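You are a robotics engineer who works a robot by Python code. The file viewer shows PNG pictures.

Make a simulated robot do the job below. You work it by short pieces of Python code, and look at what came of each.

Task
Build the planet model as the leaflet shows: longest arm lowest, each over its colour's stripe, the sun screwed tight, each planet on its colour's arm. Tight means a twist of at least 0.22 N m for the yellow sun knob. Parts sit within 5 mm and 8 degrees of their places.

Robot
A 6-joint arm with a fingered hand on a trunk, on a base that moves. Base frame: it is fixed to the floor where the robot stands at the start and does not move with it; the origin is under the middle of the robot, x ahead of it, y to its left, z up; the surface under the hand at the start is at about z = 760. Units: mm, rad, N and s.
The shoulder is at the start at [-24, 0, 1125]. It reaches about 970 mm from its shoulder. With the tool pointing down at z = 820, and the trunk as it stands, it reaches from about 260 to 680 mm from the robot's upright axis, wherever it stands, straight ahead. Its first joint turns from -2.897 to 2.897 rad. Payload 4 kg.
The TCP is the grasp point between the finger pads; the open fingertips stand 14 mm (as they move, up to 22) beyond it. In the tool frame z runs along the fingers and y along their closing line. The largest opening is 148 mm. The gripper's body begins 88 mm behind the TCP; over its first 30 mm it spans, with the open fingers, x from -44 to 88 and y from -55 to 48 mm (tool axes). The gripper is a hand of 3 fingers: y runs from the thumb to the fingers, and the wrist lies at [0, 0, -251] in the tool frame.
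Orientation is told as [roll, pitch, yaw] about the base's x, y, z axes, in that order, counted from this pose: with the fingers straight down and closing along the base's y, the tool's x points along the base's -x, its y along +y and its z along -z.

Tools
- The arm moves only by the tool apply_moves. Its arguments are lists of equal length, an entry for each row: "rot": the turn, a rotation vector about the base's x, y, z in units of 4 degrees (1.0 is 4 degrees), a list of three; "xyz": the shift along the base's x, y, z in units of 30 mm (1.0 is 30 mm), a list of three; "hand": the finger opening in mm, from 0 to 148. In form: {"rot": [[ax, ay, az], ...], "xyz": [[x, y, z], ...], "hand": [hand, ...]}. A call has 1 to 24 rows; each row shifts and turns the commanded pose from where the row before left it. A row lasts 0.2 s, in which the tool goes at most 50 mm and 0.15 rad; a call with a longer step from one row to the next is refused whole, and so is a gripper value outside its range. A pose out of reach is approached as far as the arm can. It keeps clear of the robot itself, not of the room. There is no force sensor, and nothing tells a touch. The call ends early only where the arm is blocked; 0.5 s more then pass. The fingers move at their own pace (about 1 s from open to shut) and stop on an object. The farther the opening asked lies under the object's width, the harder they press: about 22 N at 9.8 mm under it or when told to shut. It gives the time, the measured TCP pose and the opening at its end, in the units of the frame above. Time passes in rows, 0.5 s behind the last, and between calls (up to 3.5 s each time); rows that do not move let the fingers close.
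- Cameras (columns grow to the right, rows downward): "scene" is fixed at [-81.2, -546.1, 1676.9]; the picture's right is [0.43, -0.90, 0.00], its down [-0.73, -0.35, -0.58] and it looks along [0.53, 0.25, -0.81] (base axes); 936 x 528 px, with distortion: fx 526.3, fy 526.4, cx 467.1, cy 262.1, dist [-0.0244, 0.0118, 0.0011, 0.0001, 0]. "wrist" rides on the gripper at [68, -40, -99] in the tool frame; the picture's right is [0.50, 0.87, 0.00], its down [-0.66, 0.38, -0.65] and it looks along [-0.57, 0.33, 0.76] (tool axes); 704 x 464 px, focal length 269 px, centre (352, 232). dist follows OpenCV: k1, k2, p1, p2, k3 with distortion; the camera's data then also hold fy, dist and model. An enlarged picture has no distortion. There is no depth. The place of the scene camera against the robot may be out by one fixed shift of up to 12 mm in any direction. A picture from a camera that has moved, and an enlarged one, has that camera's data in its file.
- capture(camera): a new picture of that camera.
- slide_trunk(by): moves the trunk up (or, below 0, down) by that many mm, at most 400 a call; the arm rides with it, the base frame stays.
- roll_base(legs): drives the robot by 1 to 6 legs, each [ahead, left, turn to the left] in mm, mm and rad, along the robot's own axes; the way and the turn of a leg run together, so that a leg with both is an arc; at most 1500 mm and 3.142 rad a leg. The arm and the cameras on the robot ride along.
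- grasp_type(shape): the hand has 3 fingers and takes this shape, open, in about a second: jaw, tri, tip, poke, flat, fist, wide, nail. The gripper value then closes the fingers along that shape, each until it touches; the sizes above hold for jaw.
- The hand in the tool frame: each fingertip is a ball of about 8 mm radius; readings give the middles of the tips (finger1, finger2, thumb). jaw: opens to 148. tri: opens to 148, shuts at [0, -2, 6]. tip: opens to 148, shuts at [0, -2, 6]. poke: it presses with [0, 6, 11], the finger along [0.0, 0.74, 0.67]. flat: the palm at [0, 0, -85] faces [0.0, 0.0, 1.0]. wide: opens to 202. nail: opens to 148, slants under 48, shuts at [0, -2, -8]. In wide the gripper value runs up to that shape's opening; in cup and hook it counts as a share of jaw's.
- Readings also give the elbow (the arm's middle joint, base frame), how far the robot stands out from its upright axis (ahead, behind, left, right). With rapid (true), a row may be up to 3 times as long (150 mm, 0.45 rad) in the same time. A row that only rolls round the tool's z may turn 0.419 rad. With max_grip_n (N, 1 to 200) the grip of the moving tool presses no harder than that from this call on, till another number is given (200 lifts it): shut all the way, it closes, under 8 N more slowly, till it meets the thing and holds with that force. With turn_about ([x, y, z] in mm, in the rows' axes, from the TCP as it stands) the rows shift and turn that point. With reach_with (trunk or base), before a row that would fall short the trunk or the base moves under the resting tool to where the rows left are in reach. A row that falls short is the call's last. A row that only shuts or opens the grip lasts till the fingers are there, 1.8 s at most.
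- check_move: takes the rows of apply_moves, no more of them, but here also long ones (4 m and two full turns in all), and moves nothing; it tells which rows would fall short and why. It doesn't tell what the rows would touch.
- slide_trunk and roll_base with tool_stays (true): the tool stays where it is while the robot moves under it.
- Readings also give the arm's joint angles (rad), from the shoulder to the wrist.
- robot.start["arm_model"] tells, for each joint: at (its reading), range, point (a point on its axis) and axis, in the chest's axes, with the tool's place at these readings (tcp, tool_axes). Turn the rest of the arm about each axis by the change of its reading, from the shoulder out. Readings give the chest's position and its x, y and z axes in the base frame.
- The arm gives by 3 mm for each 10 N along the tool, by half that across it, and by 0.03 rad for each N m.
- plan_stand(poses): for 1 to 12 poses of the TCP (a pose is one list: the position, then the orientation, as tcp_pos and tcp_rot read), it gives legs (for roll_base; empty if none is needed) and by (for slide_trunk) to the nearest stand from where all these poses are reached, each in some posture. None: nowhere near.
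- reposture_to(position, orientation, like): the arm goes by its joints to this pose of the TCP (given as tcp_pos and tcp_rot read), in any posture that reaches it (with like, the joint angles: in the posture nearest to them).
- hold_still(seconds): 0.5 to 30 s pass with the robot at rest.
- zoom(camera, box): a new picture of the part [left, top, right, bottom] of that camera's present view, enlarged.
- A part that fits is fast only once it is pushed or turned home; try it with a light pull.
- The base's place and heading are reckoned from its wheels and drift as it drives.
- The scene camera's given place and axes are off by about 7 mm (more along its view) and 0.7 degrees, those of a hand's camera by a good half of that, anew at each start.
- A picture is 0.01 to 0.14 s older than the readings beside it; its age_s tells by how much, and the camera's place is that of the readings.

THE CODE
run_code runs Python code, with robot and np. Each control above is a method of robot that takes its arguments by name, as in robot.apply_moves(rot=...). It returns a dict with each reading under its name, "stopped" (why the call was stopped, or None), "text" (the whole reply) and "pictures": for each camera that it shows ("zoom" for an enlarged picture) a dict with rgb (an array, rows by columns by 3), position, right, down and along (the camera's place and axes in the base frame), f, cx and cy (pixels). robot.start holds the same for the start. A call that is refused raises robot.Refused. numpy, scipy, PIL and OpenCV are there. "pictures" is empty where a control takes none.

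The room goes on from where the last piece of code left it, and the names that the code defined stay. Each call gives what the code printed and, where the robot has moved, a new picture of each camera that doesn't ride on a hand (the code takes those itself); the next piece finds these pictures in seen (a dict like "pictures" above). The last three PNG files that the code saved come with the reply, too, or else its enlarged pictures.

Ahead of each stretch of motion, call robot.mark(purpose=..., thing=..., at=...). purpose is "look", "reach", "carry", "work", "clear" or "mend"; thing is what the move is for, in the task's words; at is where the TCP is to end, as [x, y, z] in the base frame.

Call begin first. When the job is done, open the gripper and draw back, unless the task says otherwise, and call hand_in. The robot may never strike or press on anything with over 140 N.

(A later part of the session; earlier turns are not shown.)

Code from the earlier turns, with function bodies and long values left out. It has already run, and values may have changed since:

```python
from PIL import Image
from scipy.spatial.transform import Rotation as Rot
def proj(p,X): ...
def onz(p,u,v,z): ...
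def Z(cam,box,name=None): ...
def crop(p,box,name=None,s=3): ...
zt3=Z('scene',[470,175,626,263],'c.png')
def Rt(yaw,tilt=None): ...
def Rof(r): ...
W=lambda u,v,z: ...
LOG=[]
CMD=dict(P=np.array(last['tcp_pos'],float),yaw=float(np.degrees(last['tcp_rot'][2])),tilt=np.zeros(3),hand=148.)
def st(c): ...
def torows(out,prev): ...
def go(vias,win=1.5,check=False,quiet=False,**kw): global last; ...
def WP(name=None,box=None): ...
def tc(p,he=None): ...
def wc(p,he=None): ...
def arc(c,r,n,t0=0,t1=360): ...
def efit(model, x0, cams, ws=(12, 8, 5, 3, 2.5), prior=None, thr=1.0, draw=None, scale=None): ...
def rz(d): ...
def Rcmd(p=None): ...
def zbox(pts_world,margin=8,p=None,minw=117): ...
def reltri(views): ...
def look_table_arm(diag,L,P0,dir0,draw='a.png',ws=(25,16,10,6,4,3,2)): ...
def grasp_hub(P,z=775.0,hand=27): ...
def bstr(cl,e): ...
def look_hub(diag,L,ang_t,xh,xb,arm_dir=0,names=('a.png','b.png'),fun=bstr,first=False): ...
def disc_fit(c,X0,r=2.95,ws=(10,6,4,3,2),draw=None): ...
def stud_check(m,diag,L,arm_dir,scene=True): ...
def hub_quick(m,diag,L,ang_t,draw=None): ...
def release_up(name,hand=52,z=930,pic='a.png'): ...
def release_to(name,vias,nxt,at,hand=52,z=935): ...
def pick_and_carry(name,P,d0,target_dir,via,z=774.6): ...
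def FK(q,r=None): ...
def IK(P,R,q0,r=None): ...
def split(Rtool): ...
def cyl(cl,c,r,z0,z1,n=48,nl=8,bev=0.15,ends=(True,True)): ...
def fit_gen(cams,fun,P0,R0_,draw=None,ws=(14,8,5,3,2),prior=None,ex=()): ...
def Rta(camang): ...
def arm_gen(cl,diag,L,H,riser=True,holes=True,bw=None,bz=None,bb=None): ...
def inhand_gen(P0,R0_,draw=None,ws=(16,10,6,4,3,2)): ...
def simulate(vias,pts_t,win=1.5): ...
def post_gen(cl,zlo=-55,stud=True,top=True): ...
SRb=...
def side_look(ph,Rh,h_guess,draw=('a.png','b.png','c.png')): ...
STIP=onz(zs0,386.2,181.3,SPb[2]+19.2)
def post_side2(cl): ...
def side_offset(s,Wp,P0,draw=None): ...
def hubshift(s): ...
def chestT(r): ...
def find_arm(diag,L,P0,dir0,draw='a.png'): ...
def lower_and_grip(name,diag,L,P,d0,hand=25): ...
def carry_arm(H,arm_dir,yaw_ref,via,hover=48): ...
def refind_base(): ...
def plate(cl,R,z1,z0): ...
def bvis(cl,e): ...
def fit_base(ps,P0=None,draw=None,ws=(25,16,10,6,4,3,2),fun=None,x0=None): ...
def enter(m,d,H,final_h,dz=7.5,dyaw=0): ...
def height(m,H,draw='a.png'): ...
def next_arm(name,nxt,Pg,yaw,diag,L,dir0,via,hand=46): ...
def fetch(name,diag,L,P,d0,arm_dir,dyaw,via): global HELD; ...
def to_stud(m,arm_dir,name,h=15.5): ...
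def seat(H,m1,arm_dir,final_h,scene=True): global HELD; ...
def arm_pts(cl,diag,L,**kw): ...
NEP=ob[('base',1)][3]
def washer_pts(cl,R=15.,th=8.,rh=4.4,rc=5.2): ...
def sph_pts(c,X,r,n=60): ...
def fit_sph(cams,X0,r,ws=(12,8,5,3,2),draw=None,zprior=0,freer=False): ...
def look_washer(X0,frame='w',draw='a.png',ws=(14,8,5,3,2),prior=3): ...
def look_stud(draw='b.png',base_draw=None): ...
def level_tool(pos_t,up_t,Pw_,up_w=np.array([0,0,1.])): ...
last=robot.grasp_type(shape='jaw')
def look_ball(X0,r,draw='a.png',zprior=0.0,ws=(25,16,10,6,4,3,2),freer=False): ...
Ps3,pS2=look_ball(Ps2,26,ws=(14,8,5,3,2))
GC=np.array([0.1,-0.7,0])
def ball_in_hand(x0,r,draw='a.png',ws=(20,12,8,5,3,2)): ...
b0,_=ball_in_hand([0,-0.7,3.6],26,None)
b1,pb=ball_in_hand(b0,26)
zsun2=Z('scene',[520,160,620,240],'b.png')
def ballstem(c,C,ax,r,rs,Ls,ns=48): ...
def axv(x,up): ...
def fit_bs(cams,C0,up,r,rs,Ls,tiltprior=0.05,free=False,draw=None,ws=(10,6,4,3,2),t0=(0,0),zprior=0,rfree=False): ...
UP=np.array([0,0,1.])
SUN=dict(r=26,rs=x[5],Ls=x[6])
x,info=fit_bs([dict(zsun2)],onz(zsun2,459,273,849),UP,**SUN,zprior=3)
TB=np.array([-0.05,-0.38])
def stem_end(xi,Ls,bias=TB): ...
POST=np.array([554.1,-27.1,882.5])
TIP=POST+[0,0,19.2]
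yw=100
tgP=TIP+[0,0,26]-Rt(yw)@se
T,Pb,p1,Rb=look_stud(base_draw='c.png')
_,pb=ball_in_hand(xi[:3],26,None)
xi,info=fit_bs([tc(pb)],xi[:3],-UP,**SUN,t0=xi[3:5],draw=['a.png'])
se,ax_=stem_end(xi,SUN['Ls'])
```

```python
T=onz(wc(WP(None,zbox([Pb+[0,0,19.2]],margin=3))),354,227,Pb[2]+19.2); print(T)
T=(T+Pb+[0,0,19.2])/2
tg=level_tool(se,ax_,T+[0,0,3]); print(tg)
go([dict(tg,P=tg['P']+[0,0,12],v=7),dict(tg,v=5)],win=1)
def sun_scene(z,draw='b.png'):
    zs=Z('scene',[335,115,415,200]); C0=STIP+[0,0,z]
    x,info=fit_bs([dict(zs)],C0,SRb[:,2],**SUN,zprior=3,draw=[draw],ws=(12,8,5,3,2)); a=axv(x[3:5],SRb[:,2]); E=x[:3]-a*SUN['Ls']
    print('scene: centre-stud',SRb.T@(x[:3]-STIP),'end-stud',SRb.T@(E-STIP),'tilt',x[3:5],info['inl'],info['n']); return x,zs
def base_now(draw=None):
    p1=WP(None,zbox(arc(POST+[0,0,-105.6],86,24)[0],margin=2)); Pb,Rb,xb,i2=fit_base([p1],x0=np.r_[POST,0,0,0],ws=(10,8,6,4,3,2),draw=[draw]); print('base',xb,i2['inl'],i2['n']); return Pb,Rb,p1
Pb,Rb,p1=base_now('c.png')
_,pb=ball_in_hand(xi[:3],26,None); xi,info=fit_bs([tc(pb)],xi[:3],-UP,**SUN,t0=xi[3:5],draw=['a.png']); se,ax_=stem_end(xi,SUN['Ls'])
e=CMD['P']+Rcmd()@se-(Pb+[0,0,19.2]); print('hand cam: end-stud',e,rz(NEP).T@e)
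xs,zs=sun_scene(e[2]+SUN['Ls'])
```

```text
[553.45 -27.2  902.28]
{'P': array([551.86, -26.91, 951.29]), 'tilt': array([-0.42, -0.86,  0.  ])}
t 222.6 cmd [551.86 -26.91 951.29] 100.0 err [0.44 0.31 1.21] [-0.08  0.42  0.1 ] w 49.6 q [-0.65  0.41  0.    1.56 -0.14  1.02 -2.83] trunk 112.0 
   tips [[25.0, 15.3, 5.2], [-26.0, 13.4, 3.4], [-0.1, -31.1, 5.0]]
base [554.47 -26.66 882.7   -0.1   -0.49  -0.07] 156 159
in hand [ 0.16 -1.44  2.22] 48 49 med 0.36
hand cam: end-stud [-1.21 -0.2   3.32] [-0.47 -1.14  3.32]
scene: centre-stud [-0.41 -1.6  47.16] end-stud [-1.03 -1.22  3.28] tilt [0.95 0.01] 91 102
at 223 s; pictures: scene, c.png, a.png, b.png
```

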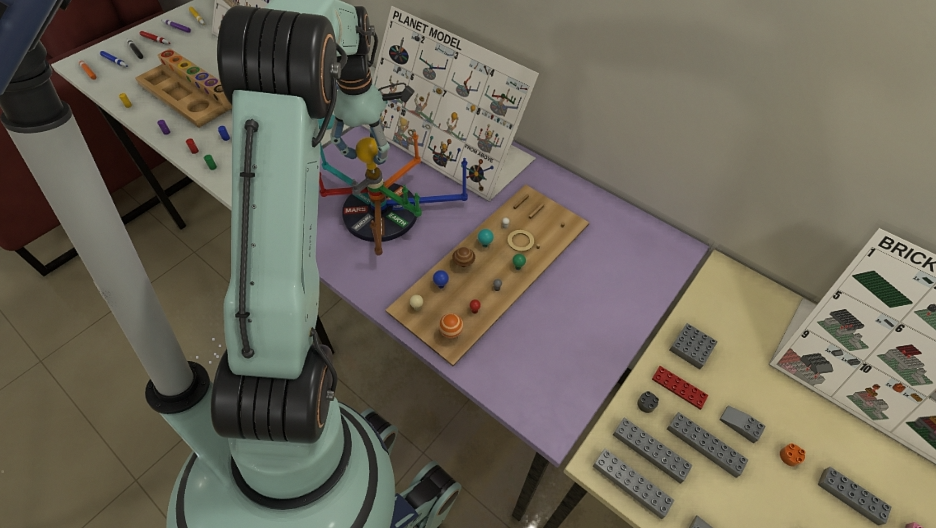

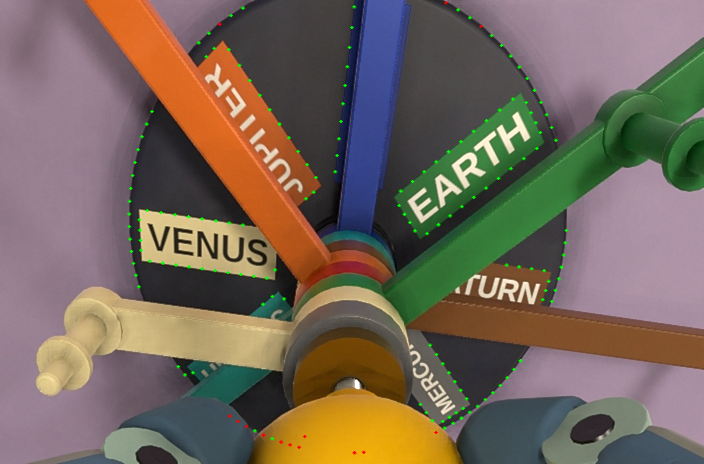

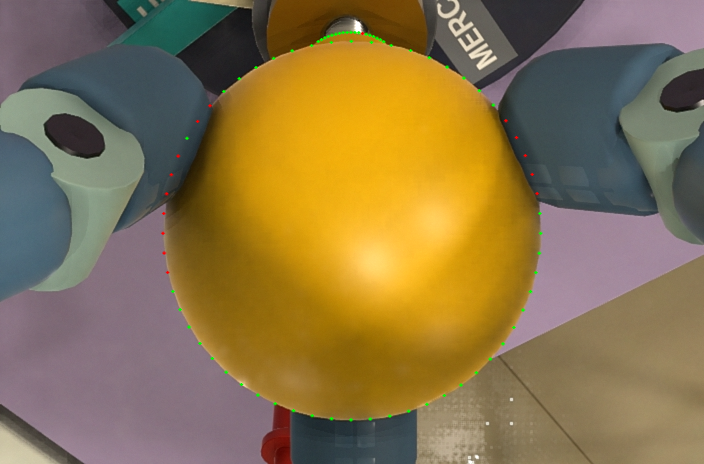

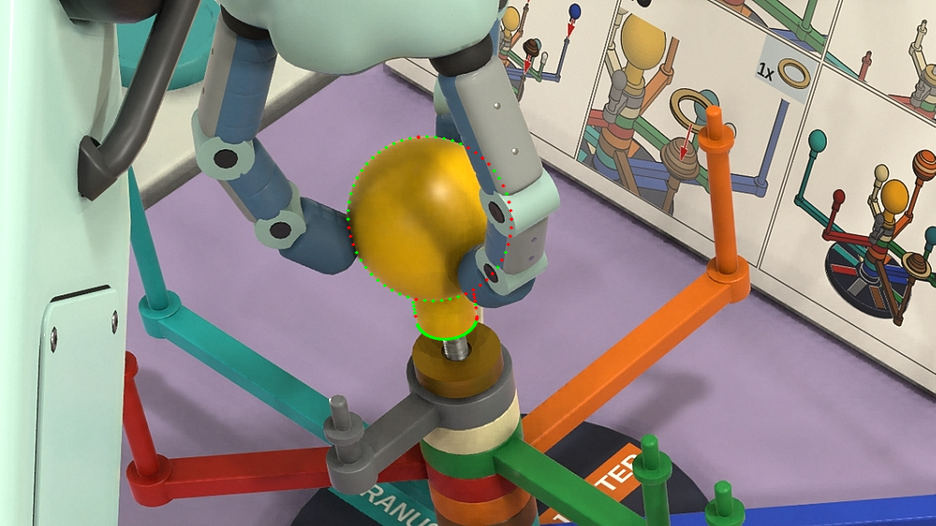

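```python
E=CMD['P']+Rcmd()@se; Etar=E+rz(NEP)@np.array([0.92,1.16,0]); AX=Etar[:2].copy()
P_=Etar-Rt(100)@se
robot.mark(purpose='work',thing='yellow sun knob onto the stud',at=(P_-[0,0,6]).tolist())
go([dict(P=P_,tilt=np.zeros(3),n=1.5),dict(d=[0,0,-6.3],v=2.5)],win=1)
def sun_state(draw=('a.png','b.png'),hand=True):
    global xi
    Pb,Rb,p1=base_now()
    b,pb=ball_in_hand(xi[:3],26,None); xi,info=fit_bs([tc(pb)],b,-UP,**SUN,t0=xi[3:5],draw=[draw[0]]); C=CMD['P']+Rcmd()@xi[:3]-(Pb+[0,0,19.2])
    print('hand cam: centre-stud',rz(NEP).T@C,'depth',round(SUN['Ls']-C[2],2),'in-hand',xi[:5],'z err',round(last['tcp_pos'][2]-CMD['P'][2],1))
    xs,zs=sun_scene(C[2],draw[1]); return C,xs,zs
C,xs,zs=sun_state()
```

```text
t 224.0 cmd [554.02 -27.41 945.01] 100.0 err [ 0.48 -0.69  0.49] [-0.28  0.24  0.15] w 49.4 q [-0.64  0.43  0.    1.55 -0.13  1.02 -2.84] trunk 112.0 
   tips [[26.9, 14.4, 4.6], [-24.4, 14.0, 3.5], [0.0, -32.0, 5.2]]
base [553.94 -26.37 882.9    0.08  -0.24  -0.09] 144 151
in hand [ 0.28 -1.96  2.32] 51 53 med 0.38
hand cam: centre-stud [ 1.92  1.22 40.58] depth 3.3 in-hand [ 0.28 -1.96  2.32 -1.49 -1.1 ] z err 0.5
scene: centre-stud [ 1.74  0.72 40.56] end-stud [ 0.3   0.21 -3.29] tilt [1.25 1.56] 92 107
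at 224 s; pictures: scene, a.png, b.png
```

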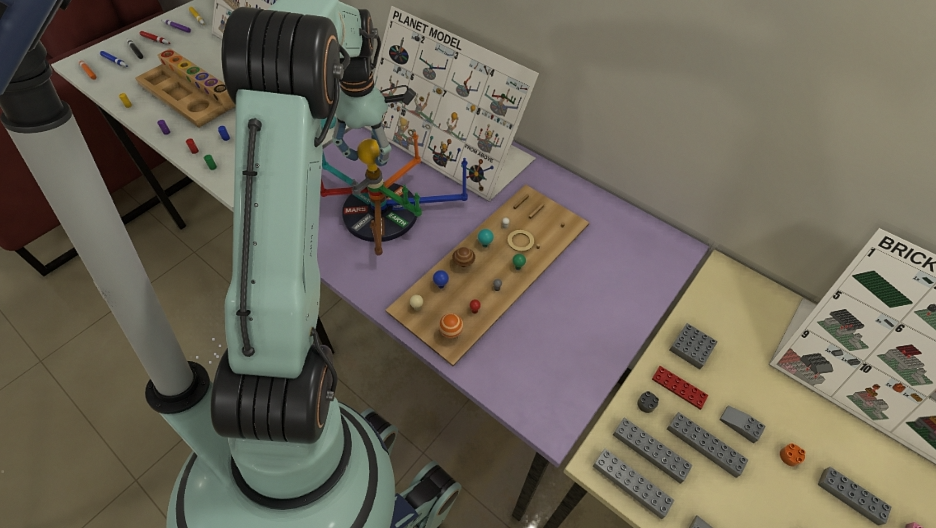

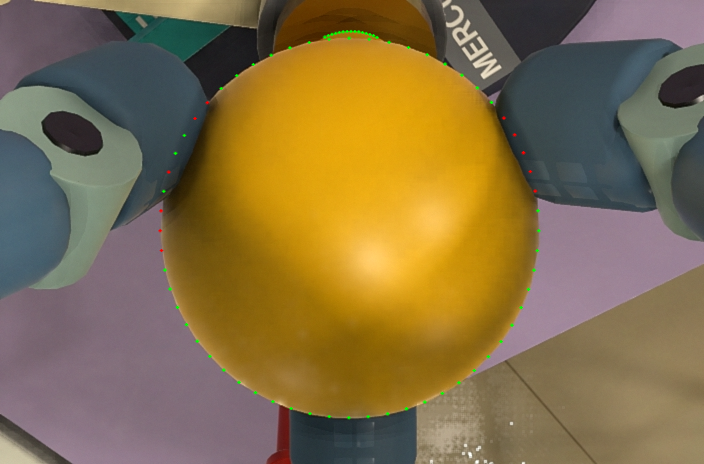

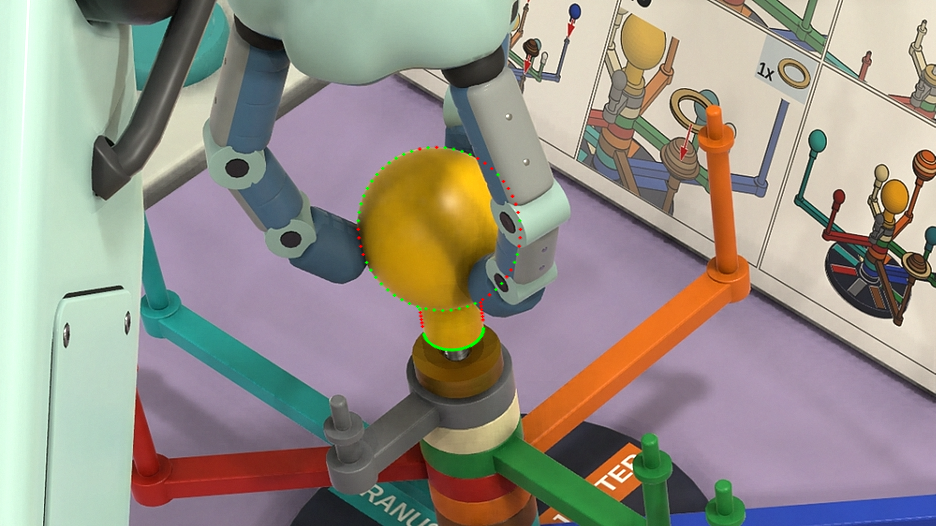

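```python
go([dict(d=rz(NEP)@np.array([-1.6,-0.85,-0.5]),n=1.5),dict(d=[0,0,-2.2],v=2)],win=1)
C,xs,zs=sun_state()
try: print(robot.check_move(rot=[[0,0,-5.5]],xyz=[[0.02,0,-0.003]],hand=[42])['text'])
except Exception as e: print(e)
```

```text
t 225.1 cmd [552.45 -26.51 942.31] 100.0 err [ 0.25 -0.69  1.29] [-0.27  0.19  0.15] w 49.5 q [-0.65  0.43  0.    1.56 -0.13  1.02 -2.84] trunk 112.0 
   tips [[25.5, 13.4, 4.9], [-26.2, 12.9, 3.6], [0.0, -32.0, 5.2]]
base [553.43 -25.66 881.98  -0.01  -0.26  -0.09] 150 155
in hand [ 0.2  -2.15  2.27] 49 49 med 0.3
hand cam: centre-stud [ 1.19  0.64 38.86] depth 5.03 in-hand [ 0.2  -2.15  2.27 -1.51 -0.69] z err 1.3
scene: centre-stud [ 0.68  0.05 38.83] end-stud [-0.42 -0.54 -5.03] tilt [0.82 1.41] 95 107
every row is in reach
fingertips at the last pose, as now bent (base frame): [[535.0, -49.0, 938.0], [545.0, 1.0, 939.0], [585.0, -34.0, 938.0]]
at 225 s; pictures: scene, a.png, b.png
```

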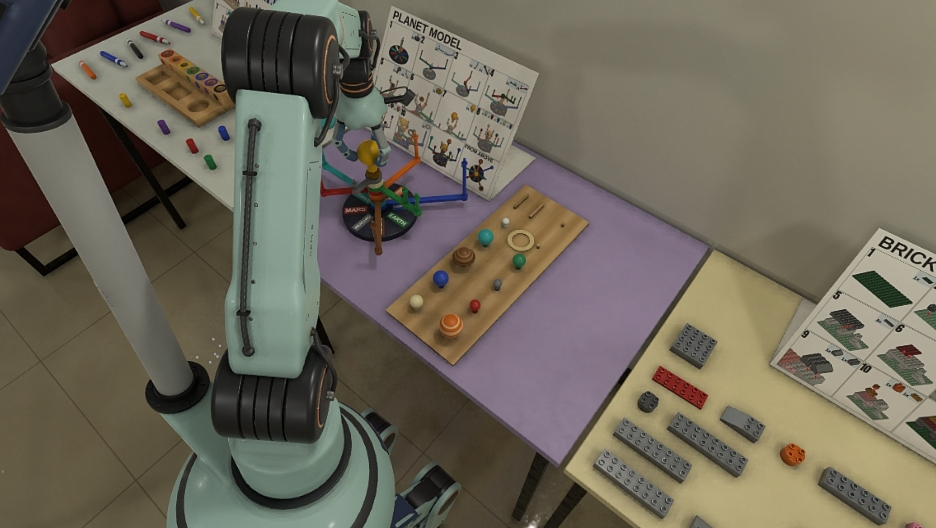

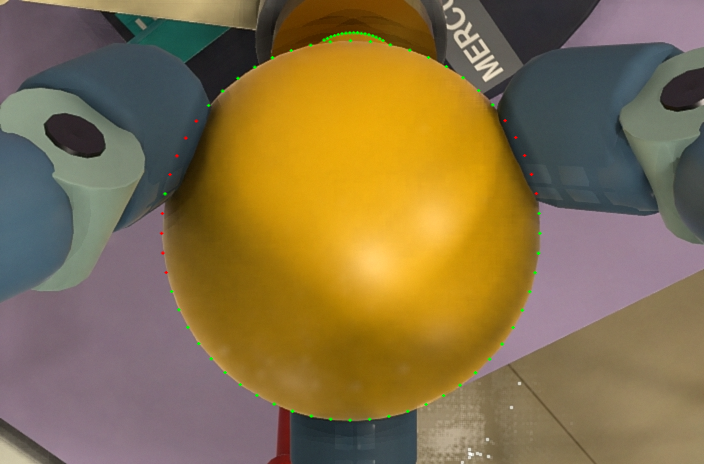

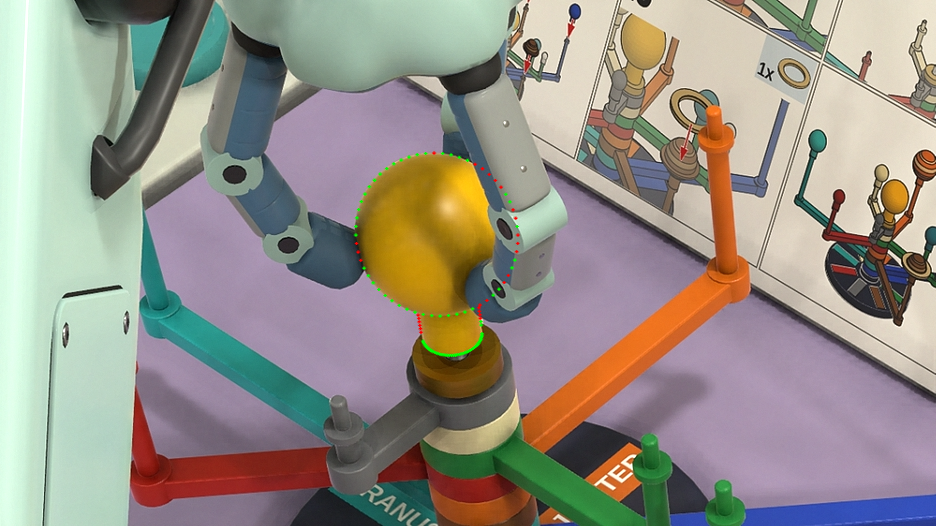

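```python
def stroke(dyaw,dz,pivot_t,hand,step=19.,pure=False,**kw):
    global last
    n=int(np.ceil(abs(dyaw)/step))+1; w=np.ones(n); w[0]=w[-1]=0.5; f=np.cumsum(w)/w.sum()
    s0=st(CMD); piv=s0[:3]+Rt(s0[3])@pivot_t; out=[]
    for a in f:
        y=s0[3]+dyaw*a; P=(s0[:3].copy() if pure else piv+[0,0,dz*a]-Rt(y)@pivot_t); out.append(np.r_[P,y,0,0,0,hand])
    out=np.array(out); last=robot.apply_moves(**torows(out,s0),**kw); s=out[-1]; CMD.update(P=s[:3].copy(),yaw=float(s[3]),hand=float(hand))
    LOG.append((st(CMD),{k:v for k,v in last.items() if k!='pictures'}))
    er=np.degrees(Rot.from_matrix(Rof(last)@Rt(CMD['yaw']).T).as_rotvec())
    print('t',last['time'],'yaw',round(CMD['yaw'],1),'err',np.array(last['tcp_pos'])-CMD['P'],er,'q7',last['joint angles'][6],'w',last['grip_width'],'tips',last['fingertips'],last['stopped'] or '')
    return last['stopped'] is None and 'short' not in last['text']
robot.mark(purpose='work',thing='yellow sun knob',at=(CMD['P']-[0,0,6]).tolist())
go([dict(d=rz(NEP)@np.array([-0.5,-0.1,-1.5]),n=1)],win=0.5,quiet=True)
PIV=np.array([0.2,-1.7,0])
try: stroke(-326,-1.1,PIV,42)
except robot.Refused as e: print('refused',e)
C,xs,zs=sun_state()
```

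```text
t 229.8 yaw -226.0 err [ 0.95 -0.52  1.29] [ 0.04 -0.12 -0.04] q7 2.852 w 49.4 tips [[26.7, 14.3, 5.0], [-24.9, 13.4, 5.3], [-0.2, -31.0, 5.0]] 
base [553.33 -25.81 882.32  -0.23   0.04  -0.04] 127 137
in hand [ 0.6  -1.66  2.3 ] 42 53 med 0.41
hand cam: centre-stud [ 0.86  0.33 35.89] depth 7.99 in-hand [ 0.6  -1.66  2.3  -0.29 -0.4 ] z err 1.3
scene: centre-stud [ 0.37 -0.37 35.86] end-stud [-0.09 -0.24 -8.02] tilt [0.6  0.17] 93 109
at 230 s; pictures: scene, a.png, b.png
```

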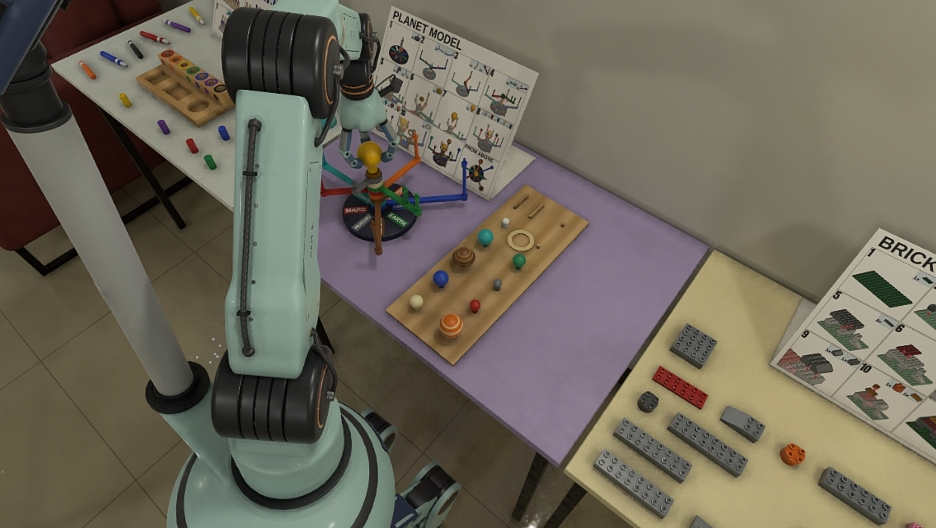

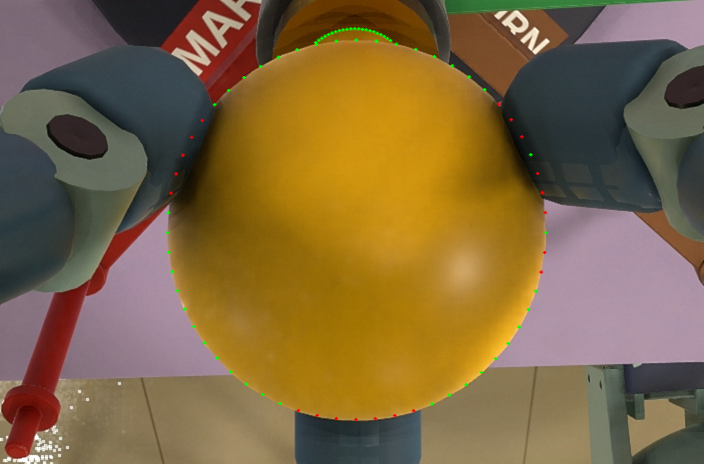

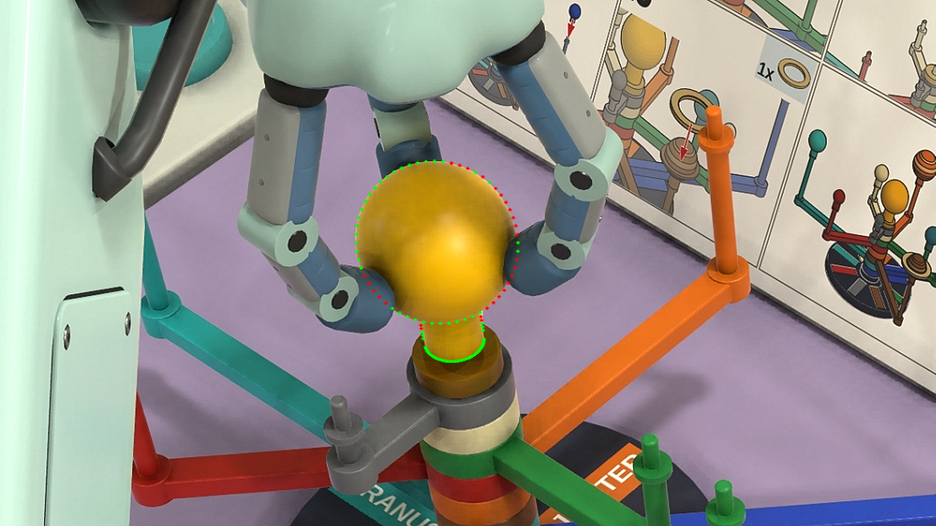

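```python
def scene_depth(d0=8,draw='b.png'):
    zs=Z('scene',[335,115,415,200]); up=SRb[:,2]
    model=lambda x,c: ballstem(c,STIP+up*(SUN['Ls']-x[0])+SRb[:,0]*x[1],up,26,SUN['rs'],SUN['Ls'])
    x,info=efit(model,[d0,0],[dict(zs)],ws=(10,6,4,3,2),draw=[draw]); print('scene depth',round(x[0],2),'side',round(x[1],2),info['inl'],info['n']); return x[0],zs
d_a,zs_a=scene_depth(8,None)
go([dict(hand=62,n=1.5),dict(n=0.3)],win=0.5,quiet=True)
stroke(326,0,PIV,62,step=23.5)
d_b,zs_b=scene_depth(8)
Ps_,_=look_ball(POST+[0,0,19.2+SUN['Ls']-d_b],26,ws=(14,8,5,3,2)); print('ball in tool',Rcmd().T@(Ps_-CMD['P']))
```

```text
scene depth 8.31 side -0.07 85 110
t 234.7 yaw 100.0 err [ 0.5  -0.16  0.29] [-0.31  0.12  0.44] q7 -2.841 w 61.7 tips [[34.6, 19.7, 6.0], [-33.7, 19.5, 6.5], [0.3, -38.8, 6.0]] 
scene depth 8.33 side 0.02 80 103
ball [554.55 -27.58 938.63  26.  ] [543.83 111.98 938.63] 49 56 med 0.28
ball in tool [ 1.85 -2.16  1.08]
at 235 s; pictures: scene, b.png, a.png
```

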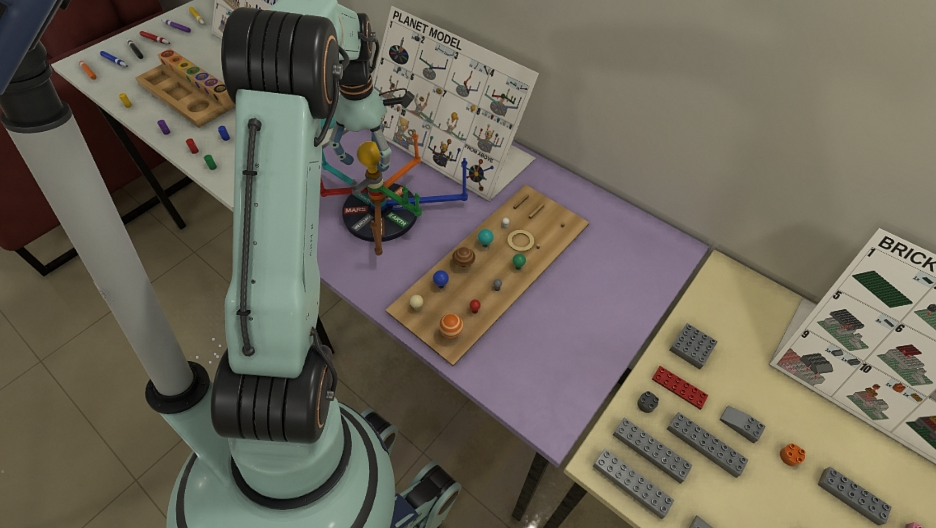

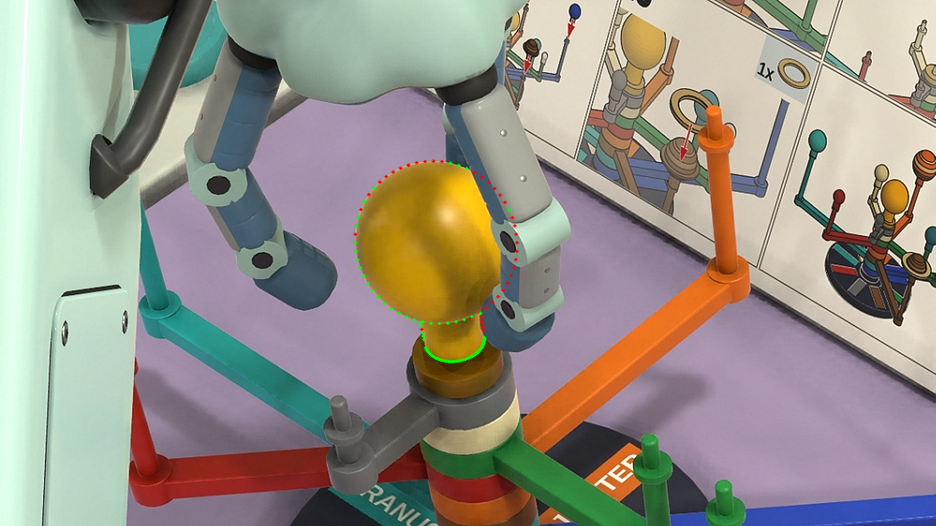

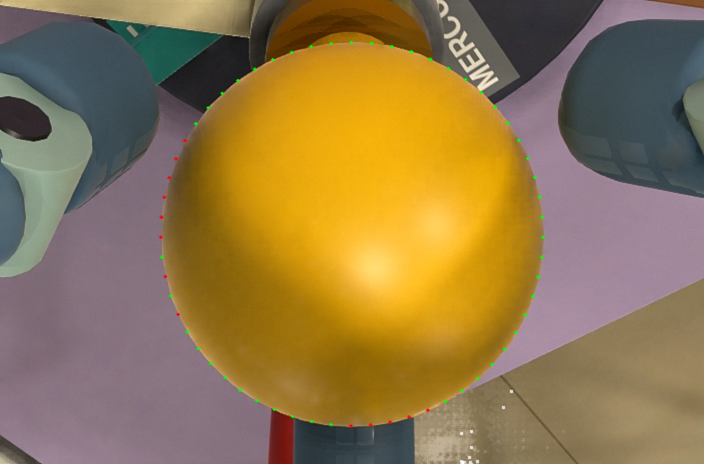

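```python
def tipshot(): return WP(None,[225,130,490,305])
go([dict(d=Rcmd()@np.array([0.6,0.1,0]),n=0.5)],win=0.5,quiet=True)
go([dict(hand=0,n=0.01)],win=0.5,max_grip_n=5)
g0=tipshot(); Image.fromarray(g0['rgb']).save('a.png')
stroke(-326,-1.1,PIV,0)
d_c,zs_c=scene_depth(9.4); g1=tipshot(); Image.fromarray(g1['rgb']).save('c.png')
```

```text
t 236.2 cmd [552.11 -26.75 939.71] 100.0 err [ 1.39  0.15 -0.41] [-0.32  0.18  0.32] w 47.1 q [-0.65  0.44  0.    1.56 -0.13  1.01 -2.84] trunk 112.0 
   tips [[27.5, 15.6, 6.2], [-26.0, 15.6, 5.9], [-0.4, -31.6, 6.4]]
t 240.4 yaw -226.0 err [ 0.15 -1.72  0.69] [-0.24  0.08  0.19] q7 2.85 w 47.5 tips [[27.2, 14.7, 5.5], [-26.0, 15.6, 5.9], [-0.4, -31.6, 6.4]] 
scene depth 9.44 side -0.1 87 110
at 240 s; pictures: scene, a.png, b.png, c.png
```

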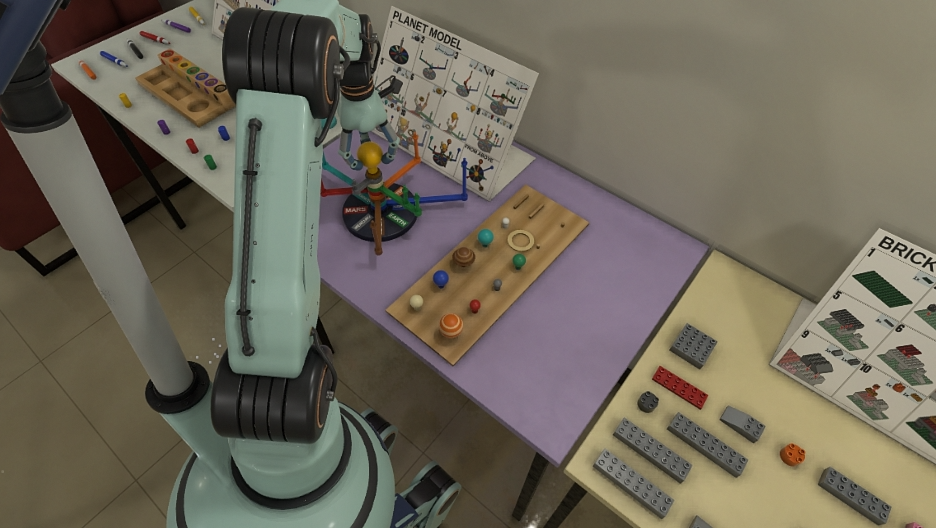

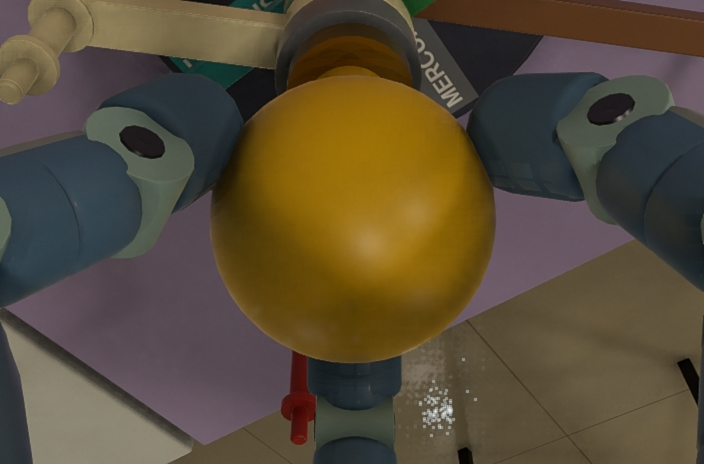

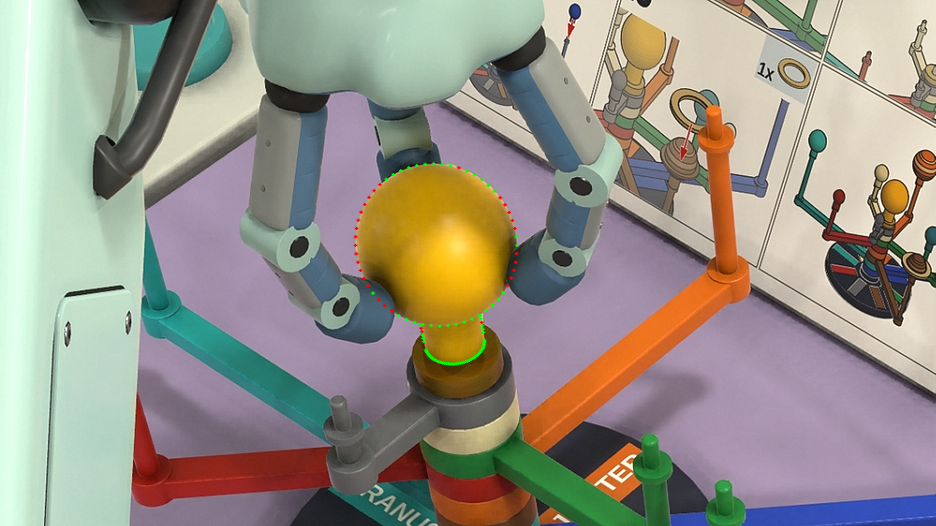

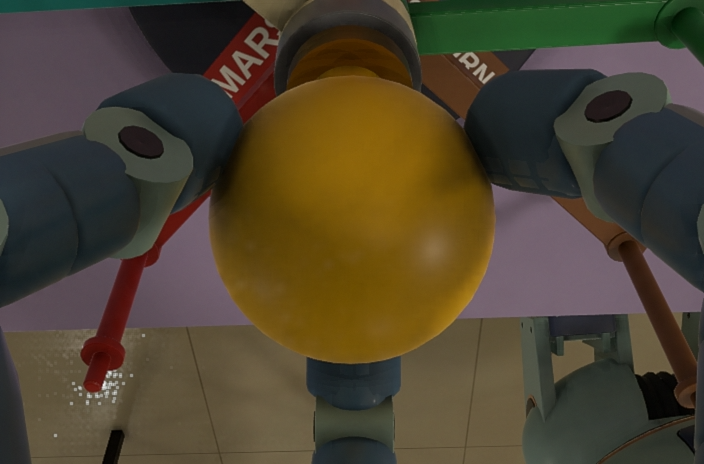

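```python
def rewind():
    go([dict(hand=62,n=1.5),dict(n=0.3)],win=0.5,quiet=True); stroke(100-CMD['yaw'],0,PIV,62,step=23.5)
def regrip(F): go([dict(hand=0,n=0.01)],win=0.5,max_grip_n=F,quiet=True)
rewind(); regrip(5); g0=tipshot()
stroke(-326,-1.1,PIV,0)
d_d,zs_d=scene_depth(10.5); g1=tipshot(); Image.fromarray(g1['rgb']).save('c.png')
crop(zs_d,(390,300,530,420),'a.png',6);
```

```text
t 245.2 yaw 100.0 err [-0.31  0.35 -0.61] [-0.3   0.35  0.32] q7 -2.84 w 61.7 tips [[33.6, 19.1, 5.3], [-33.7, 19.6, 5.8], [-0.2, -38.3, 6.5]] 
t 250.7 yaw -226.0 err [-0.05 -0.72 -2.01] [-0.04 -0.12  0.19] q7 2.85 w 47.4 tips [[26.2, 16.4, 5.3], [-24.3, 15.9, 5.8], [0.1, -31.3, 6.0]] 
scene depth 10.55 side -0.08 81 108
at 251 s; pictures: scene, b.png, c.png, a.png
```

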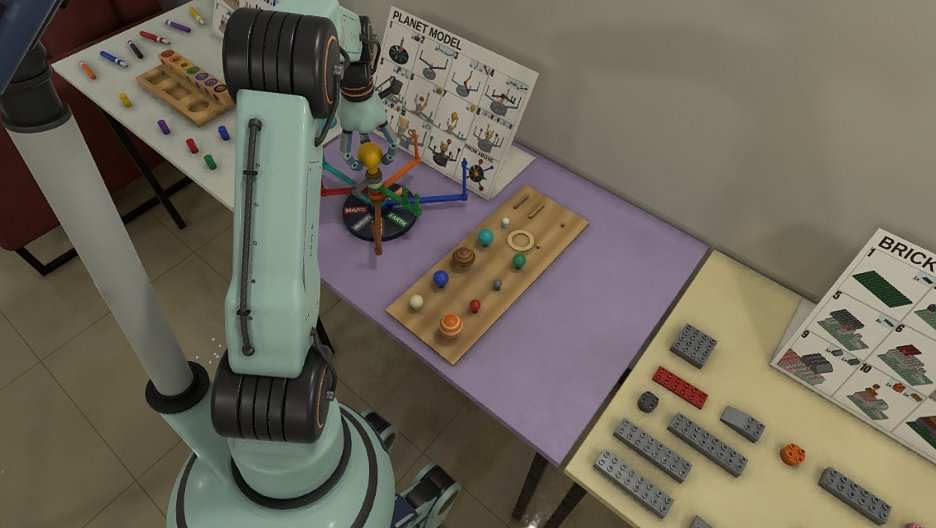

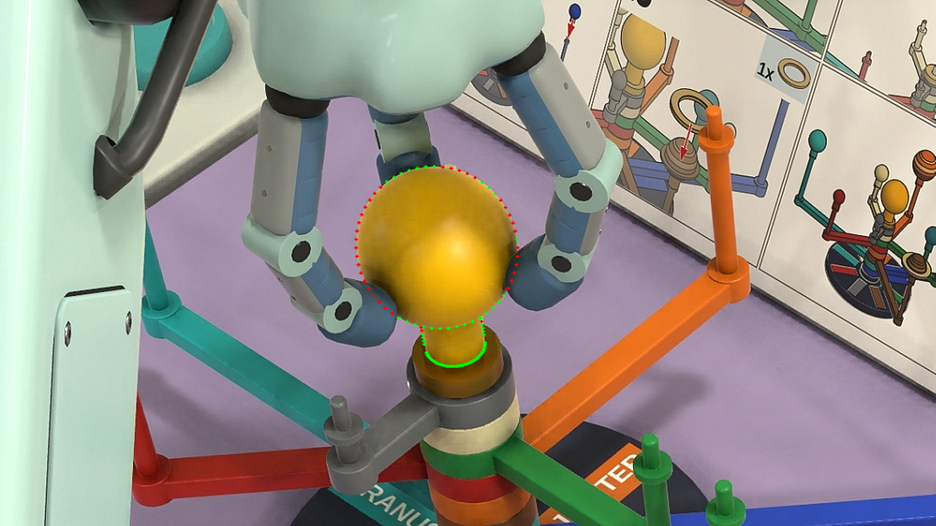

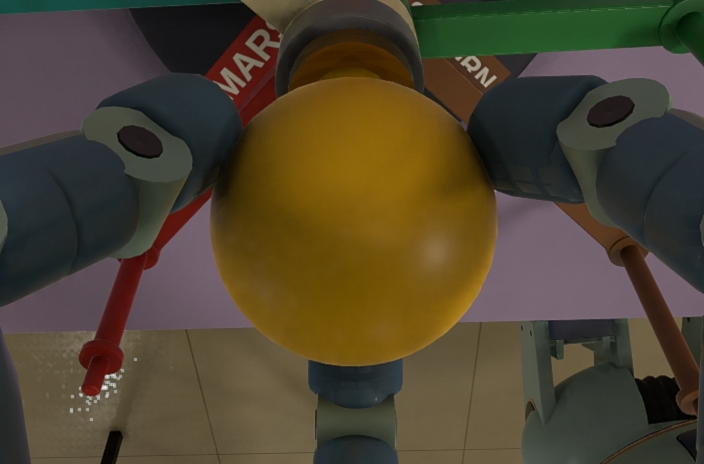

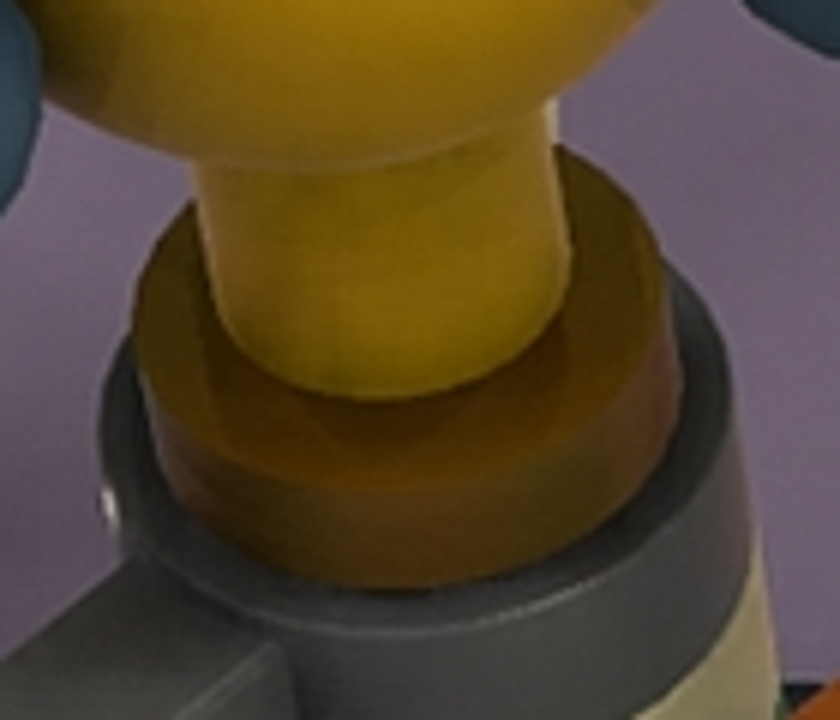

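```python
robot.mark(purpose="work",thing="sun knob",at=[552.4,-27.7,935.3])
rewind()
print(CMD)
CMDz=CMD['P'][2]
regrip(5)
print(last['grip_width'],last['fingertips'],last['tcp_pos'],last['tcp_rot'])
stroke(-326,-1.1,PIV,0)
d,zs=scene_depth(11.5,'b.png')
Pb,Rb,p1=base_now('a.png')
ts0=tipshot(); Image.fromarray(ts0['rgb']).save('c.png')
```

```text
t 255.6 yaw 100.0 err [ 0.39  0.25 -1.61] [-0.12  0.33  0.55] q7 -2.845 w 61.4 tips [[32.8, 19.2, 5.6], [-33.8, 20.5, 5.9], [0.4, -38.8, 6.5]] 
{'P': array([552.11, -26.75, 937.51]), 'yaw': 100.0, 'tilt': array([0., 0., 0.]), 'hand': 62.0}
47.2 [[26.1, 14.9, 5.6], [-26.6, 14.8, 6.3], [0.2, -30.8, 6.1]] [552.9, -26.3, 935.6] [0.005, 0.001, 1.749]
t 261.1 yaw -226.0 err [ 0.25  0.78 -1.11] [-0.12  0.04  0.3 ] q7 2.847 w 46.0 tips [[27.0, 15.3, 5.8], [-26.6, 14.8, 6.3], [0.2, -30.8, 6.1]] 
scene depth 11.69 side -0.08 87 111
base [553.81 -26.94 884.85  -0.09  -0.11  -0.25] 123 129
at 261 s; pictures: scene, b.png, a.png, c.png
```

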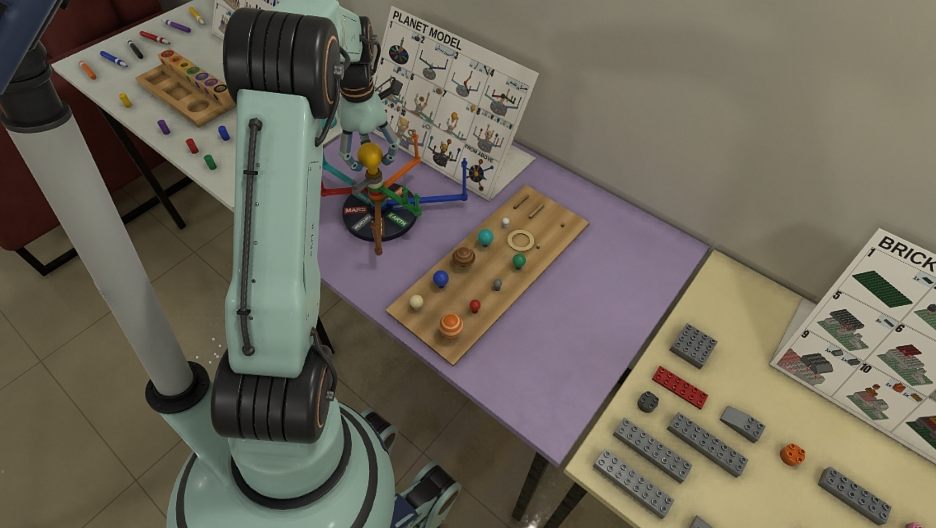

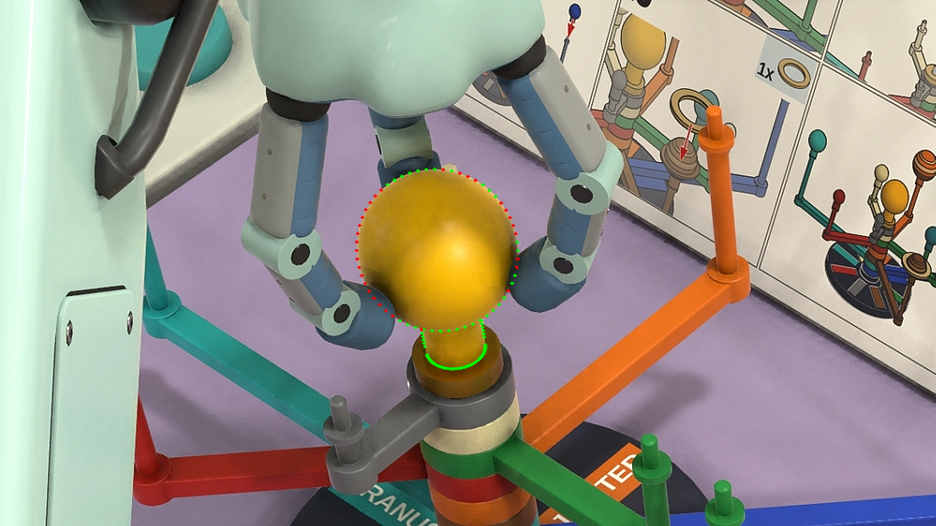

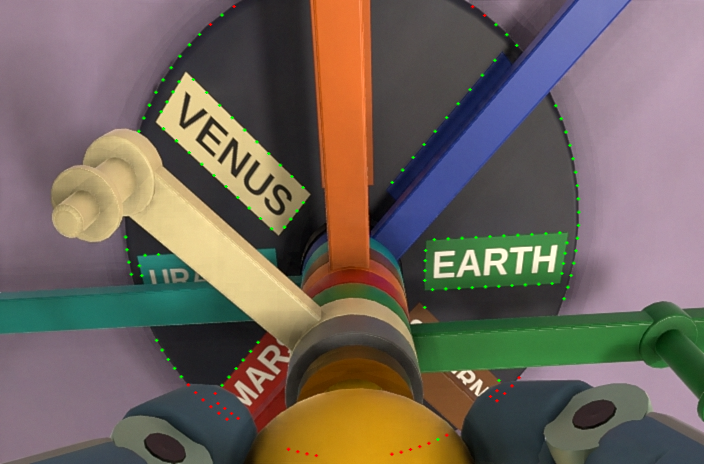

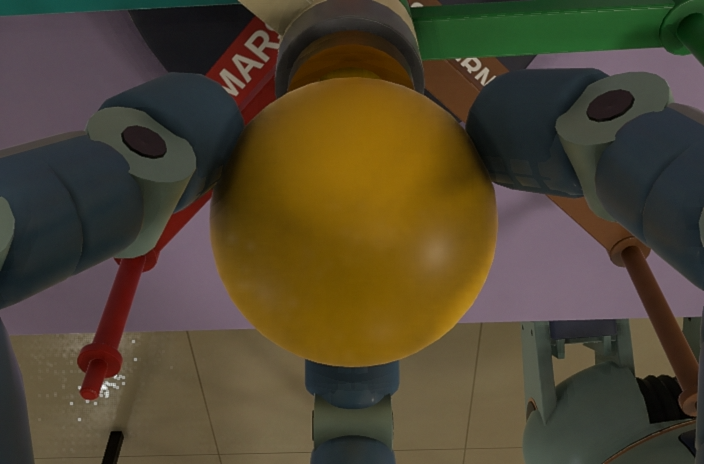

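```python
def release_meas():
    go([dict(hand=62,n=1.5),dict(n=0.3)],win=0.5,quiet=True)
    print('released: rot',last['tcp_rot'],'q7',last['joint angles'][6])
    return base_now(None)
robot.mark(purpose="work",thing="sun knob",at=[552.4,-27.7,934.2])
print('held: rot',last['tcp_rot'],'q7',last['joint angles'][6])
release_meas()
stroke(100-CMD['yaw'],0,PIV,62,step=23.5)
regrip(5)
print(last['grip_width'],last['fingertips'],last['tcp_pos'],last['tcp_rot'])
stroke(-326,-1.0,PIV,0)
d,zs=scene_depth(12.3,'b.png')
Pb,Rb,p1=base_now('a.png')
ts1=tipshot(); Image.fromarray(ts1['rgb']).save('c.png')
```

```text
held: rot [0.002, 0.001, 2.344] q7 2.847
released: rot [0.004, 0.0, 2.345] q7 2.847
base [554.02 -26.99 884.96  -0.    -0.06  -0.36] 131 134
t 266.3 yaw 100.0 err [ 0.19  0.35 -1.21] [-0.29  0.3   0.5 ] q7 -2.843 w 60.0 tips [[34.3, 19.3, 5.7], [-32.9, 19.0, 5.8], [-0.1, -39.5, 5.8]] 
47.0 [[26.9, 14.5, 6.1], [-25.0, 14.6, 6.0], [0.8, -32.7, 5.8]] [553.4, -27.3, 935.6] [0.007, 0.007, 1.749]
t 271.5 yaw -226.0 err [ 0.25  1.28 -4.21] [-0.12  0.12  0.7 ] q7 2.841 w 44.8 tips [[27.1, 16.4, 6.1], [-25.4, 14.3, 6.8], [0.5, -32.1, 6.4]] 
scene depth 12.34 side -0.11 91 110
base [554.52 -27.36 886.64  -0.14  -0.05  -0.67] 121 125
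at 272 s; pictures: scene, b.png, a.png, c.png
```

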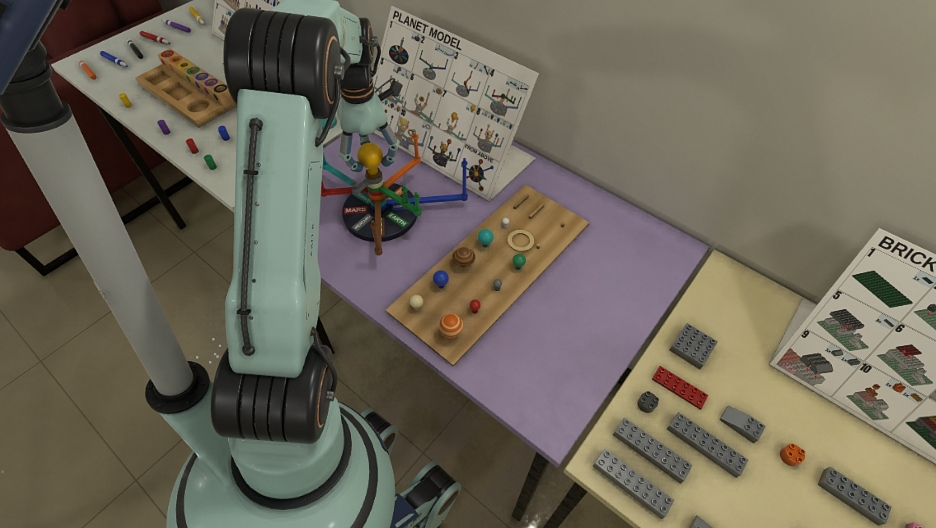

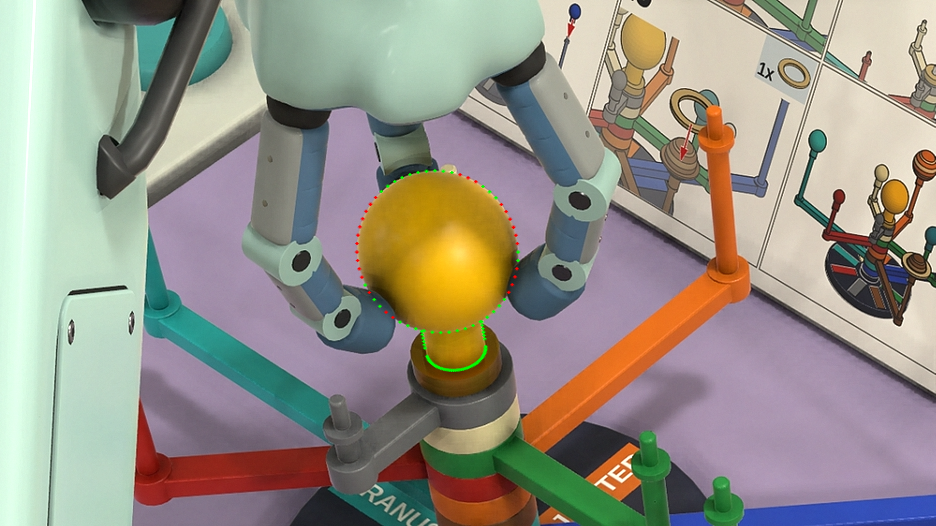

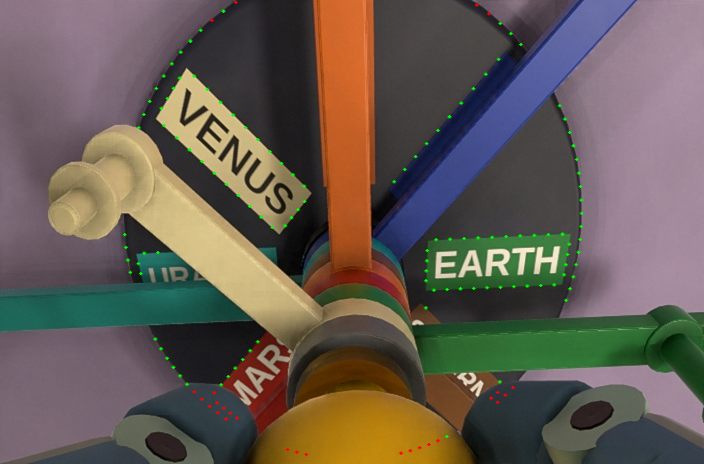

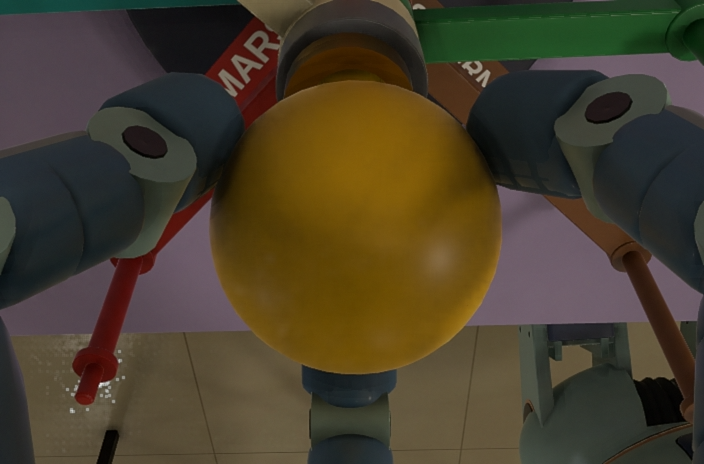

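```python
robot.mark(purpose="work",thing="sun knob",at=[552.4,-27.7,936])
print('held: rot',last['tcp_rot'],'q7',last['joint angles'][6])
for k in range(2): base_now(None)
release_meas()
base_now(None)
print(last['tcp_pos'],CMD)
b,pb=ball_in_hand([0.3,-1.5,0.5],26,'a.png')
d,zs=scene_depth(12.3,'b.png')
```

```text
held: rot [0.003, 0.0, 2.351] q7 2.841
base [554.35 -27.41 886.6   -0.12  -0.14  -0.67] 124 129
base [554.37 -27.4  886.6   -0.12  -0.13  -0.68] 123 128
released: rot [0.003, 0.0, 2.349] q7 2.843
base [554.45 -27.69 886.49  -0.01  -0.06  -0.58] 128 132
base [554.46 -27.69 886.48  -0.    -0.06  -0.57] 129 132
[552.7, -26.3, 931.5] {'P': array([552.45, -27.68, 935.41]), 'yaw': -226.0, 'tilt': array([0., 0., 0.]), 'hand': 62.0}
in hand [ 1.73 -1.24 -2.36] 52 62 med 0.43
scene depth 12.21 side -0.1 96 117
at 273 s; pictures: scene, a.png, b.png
```

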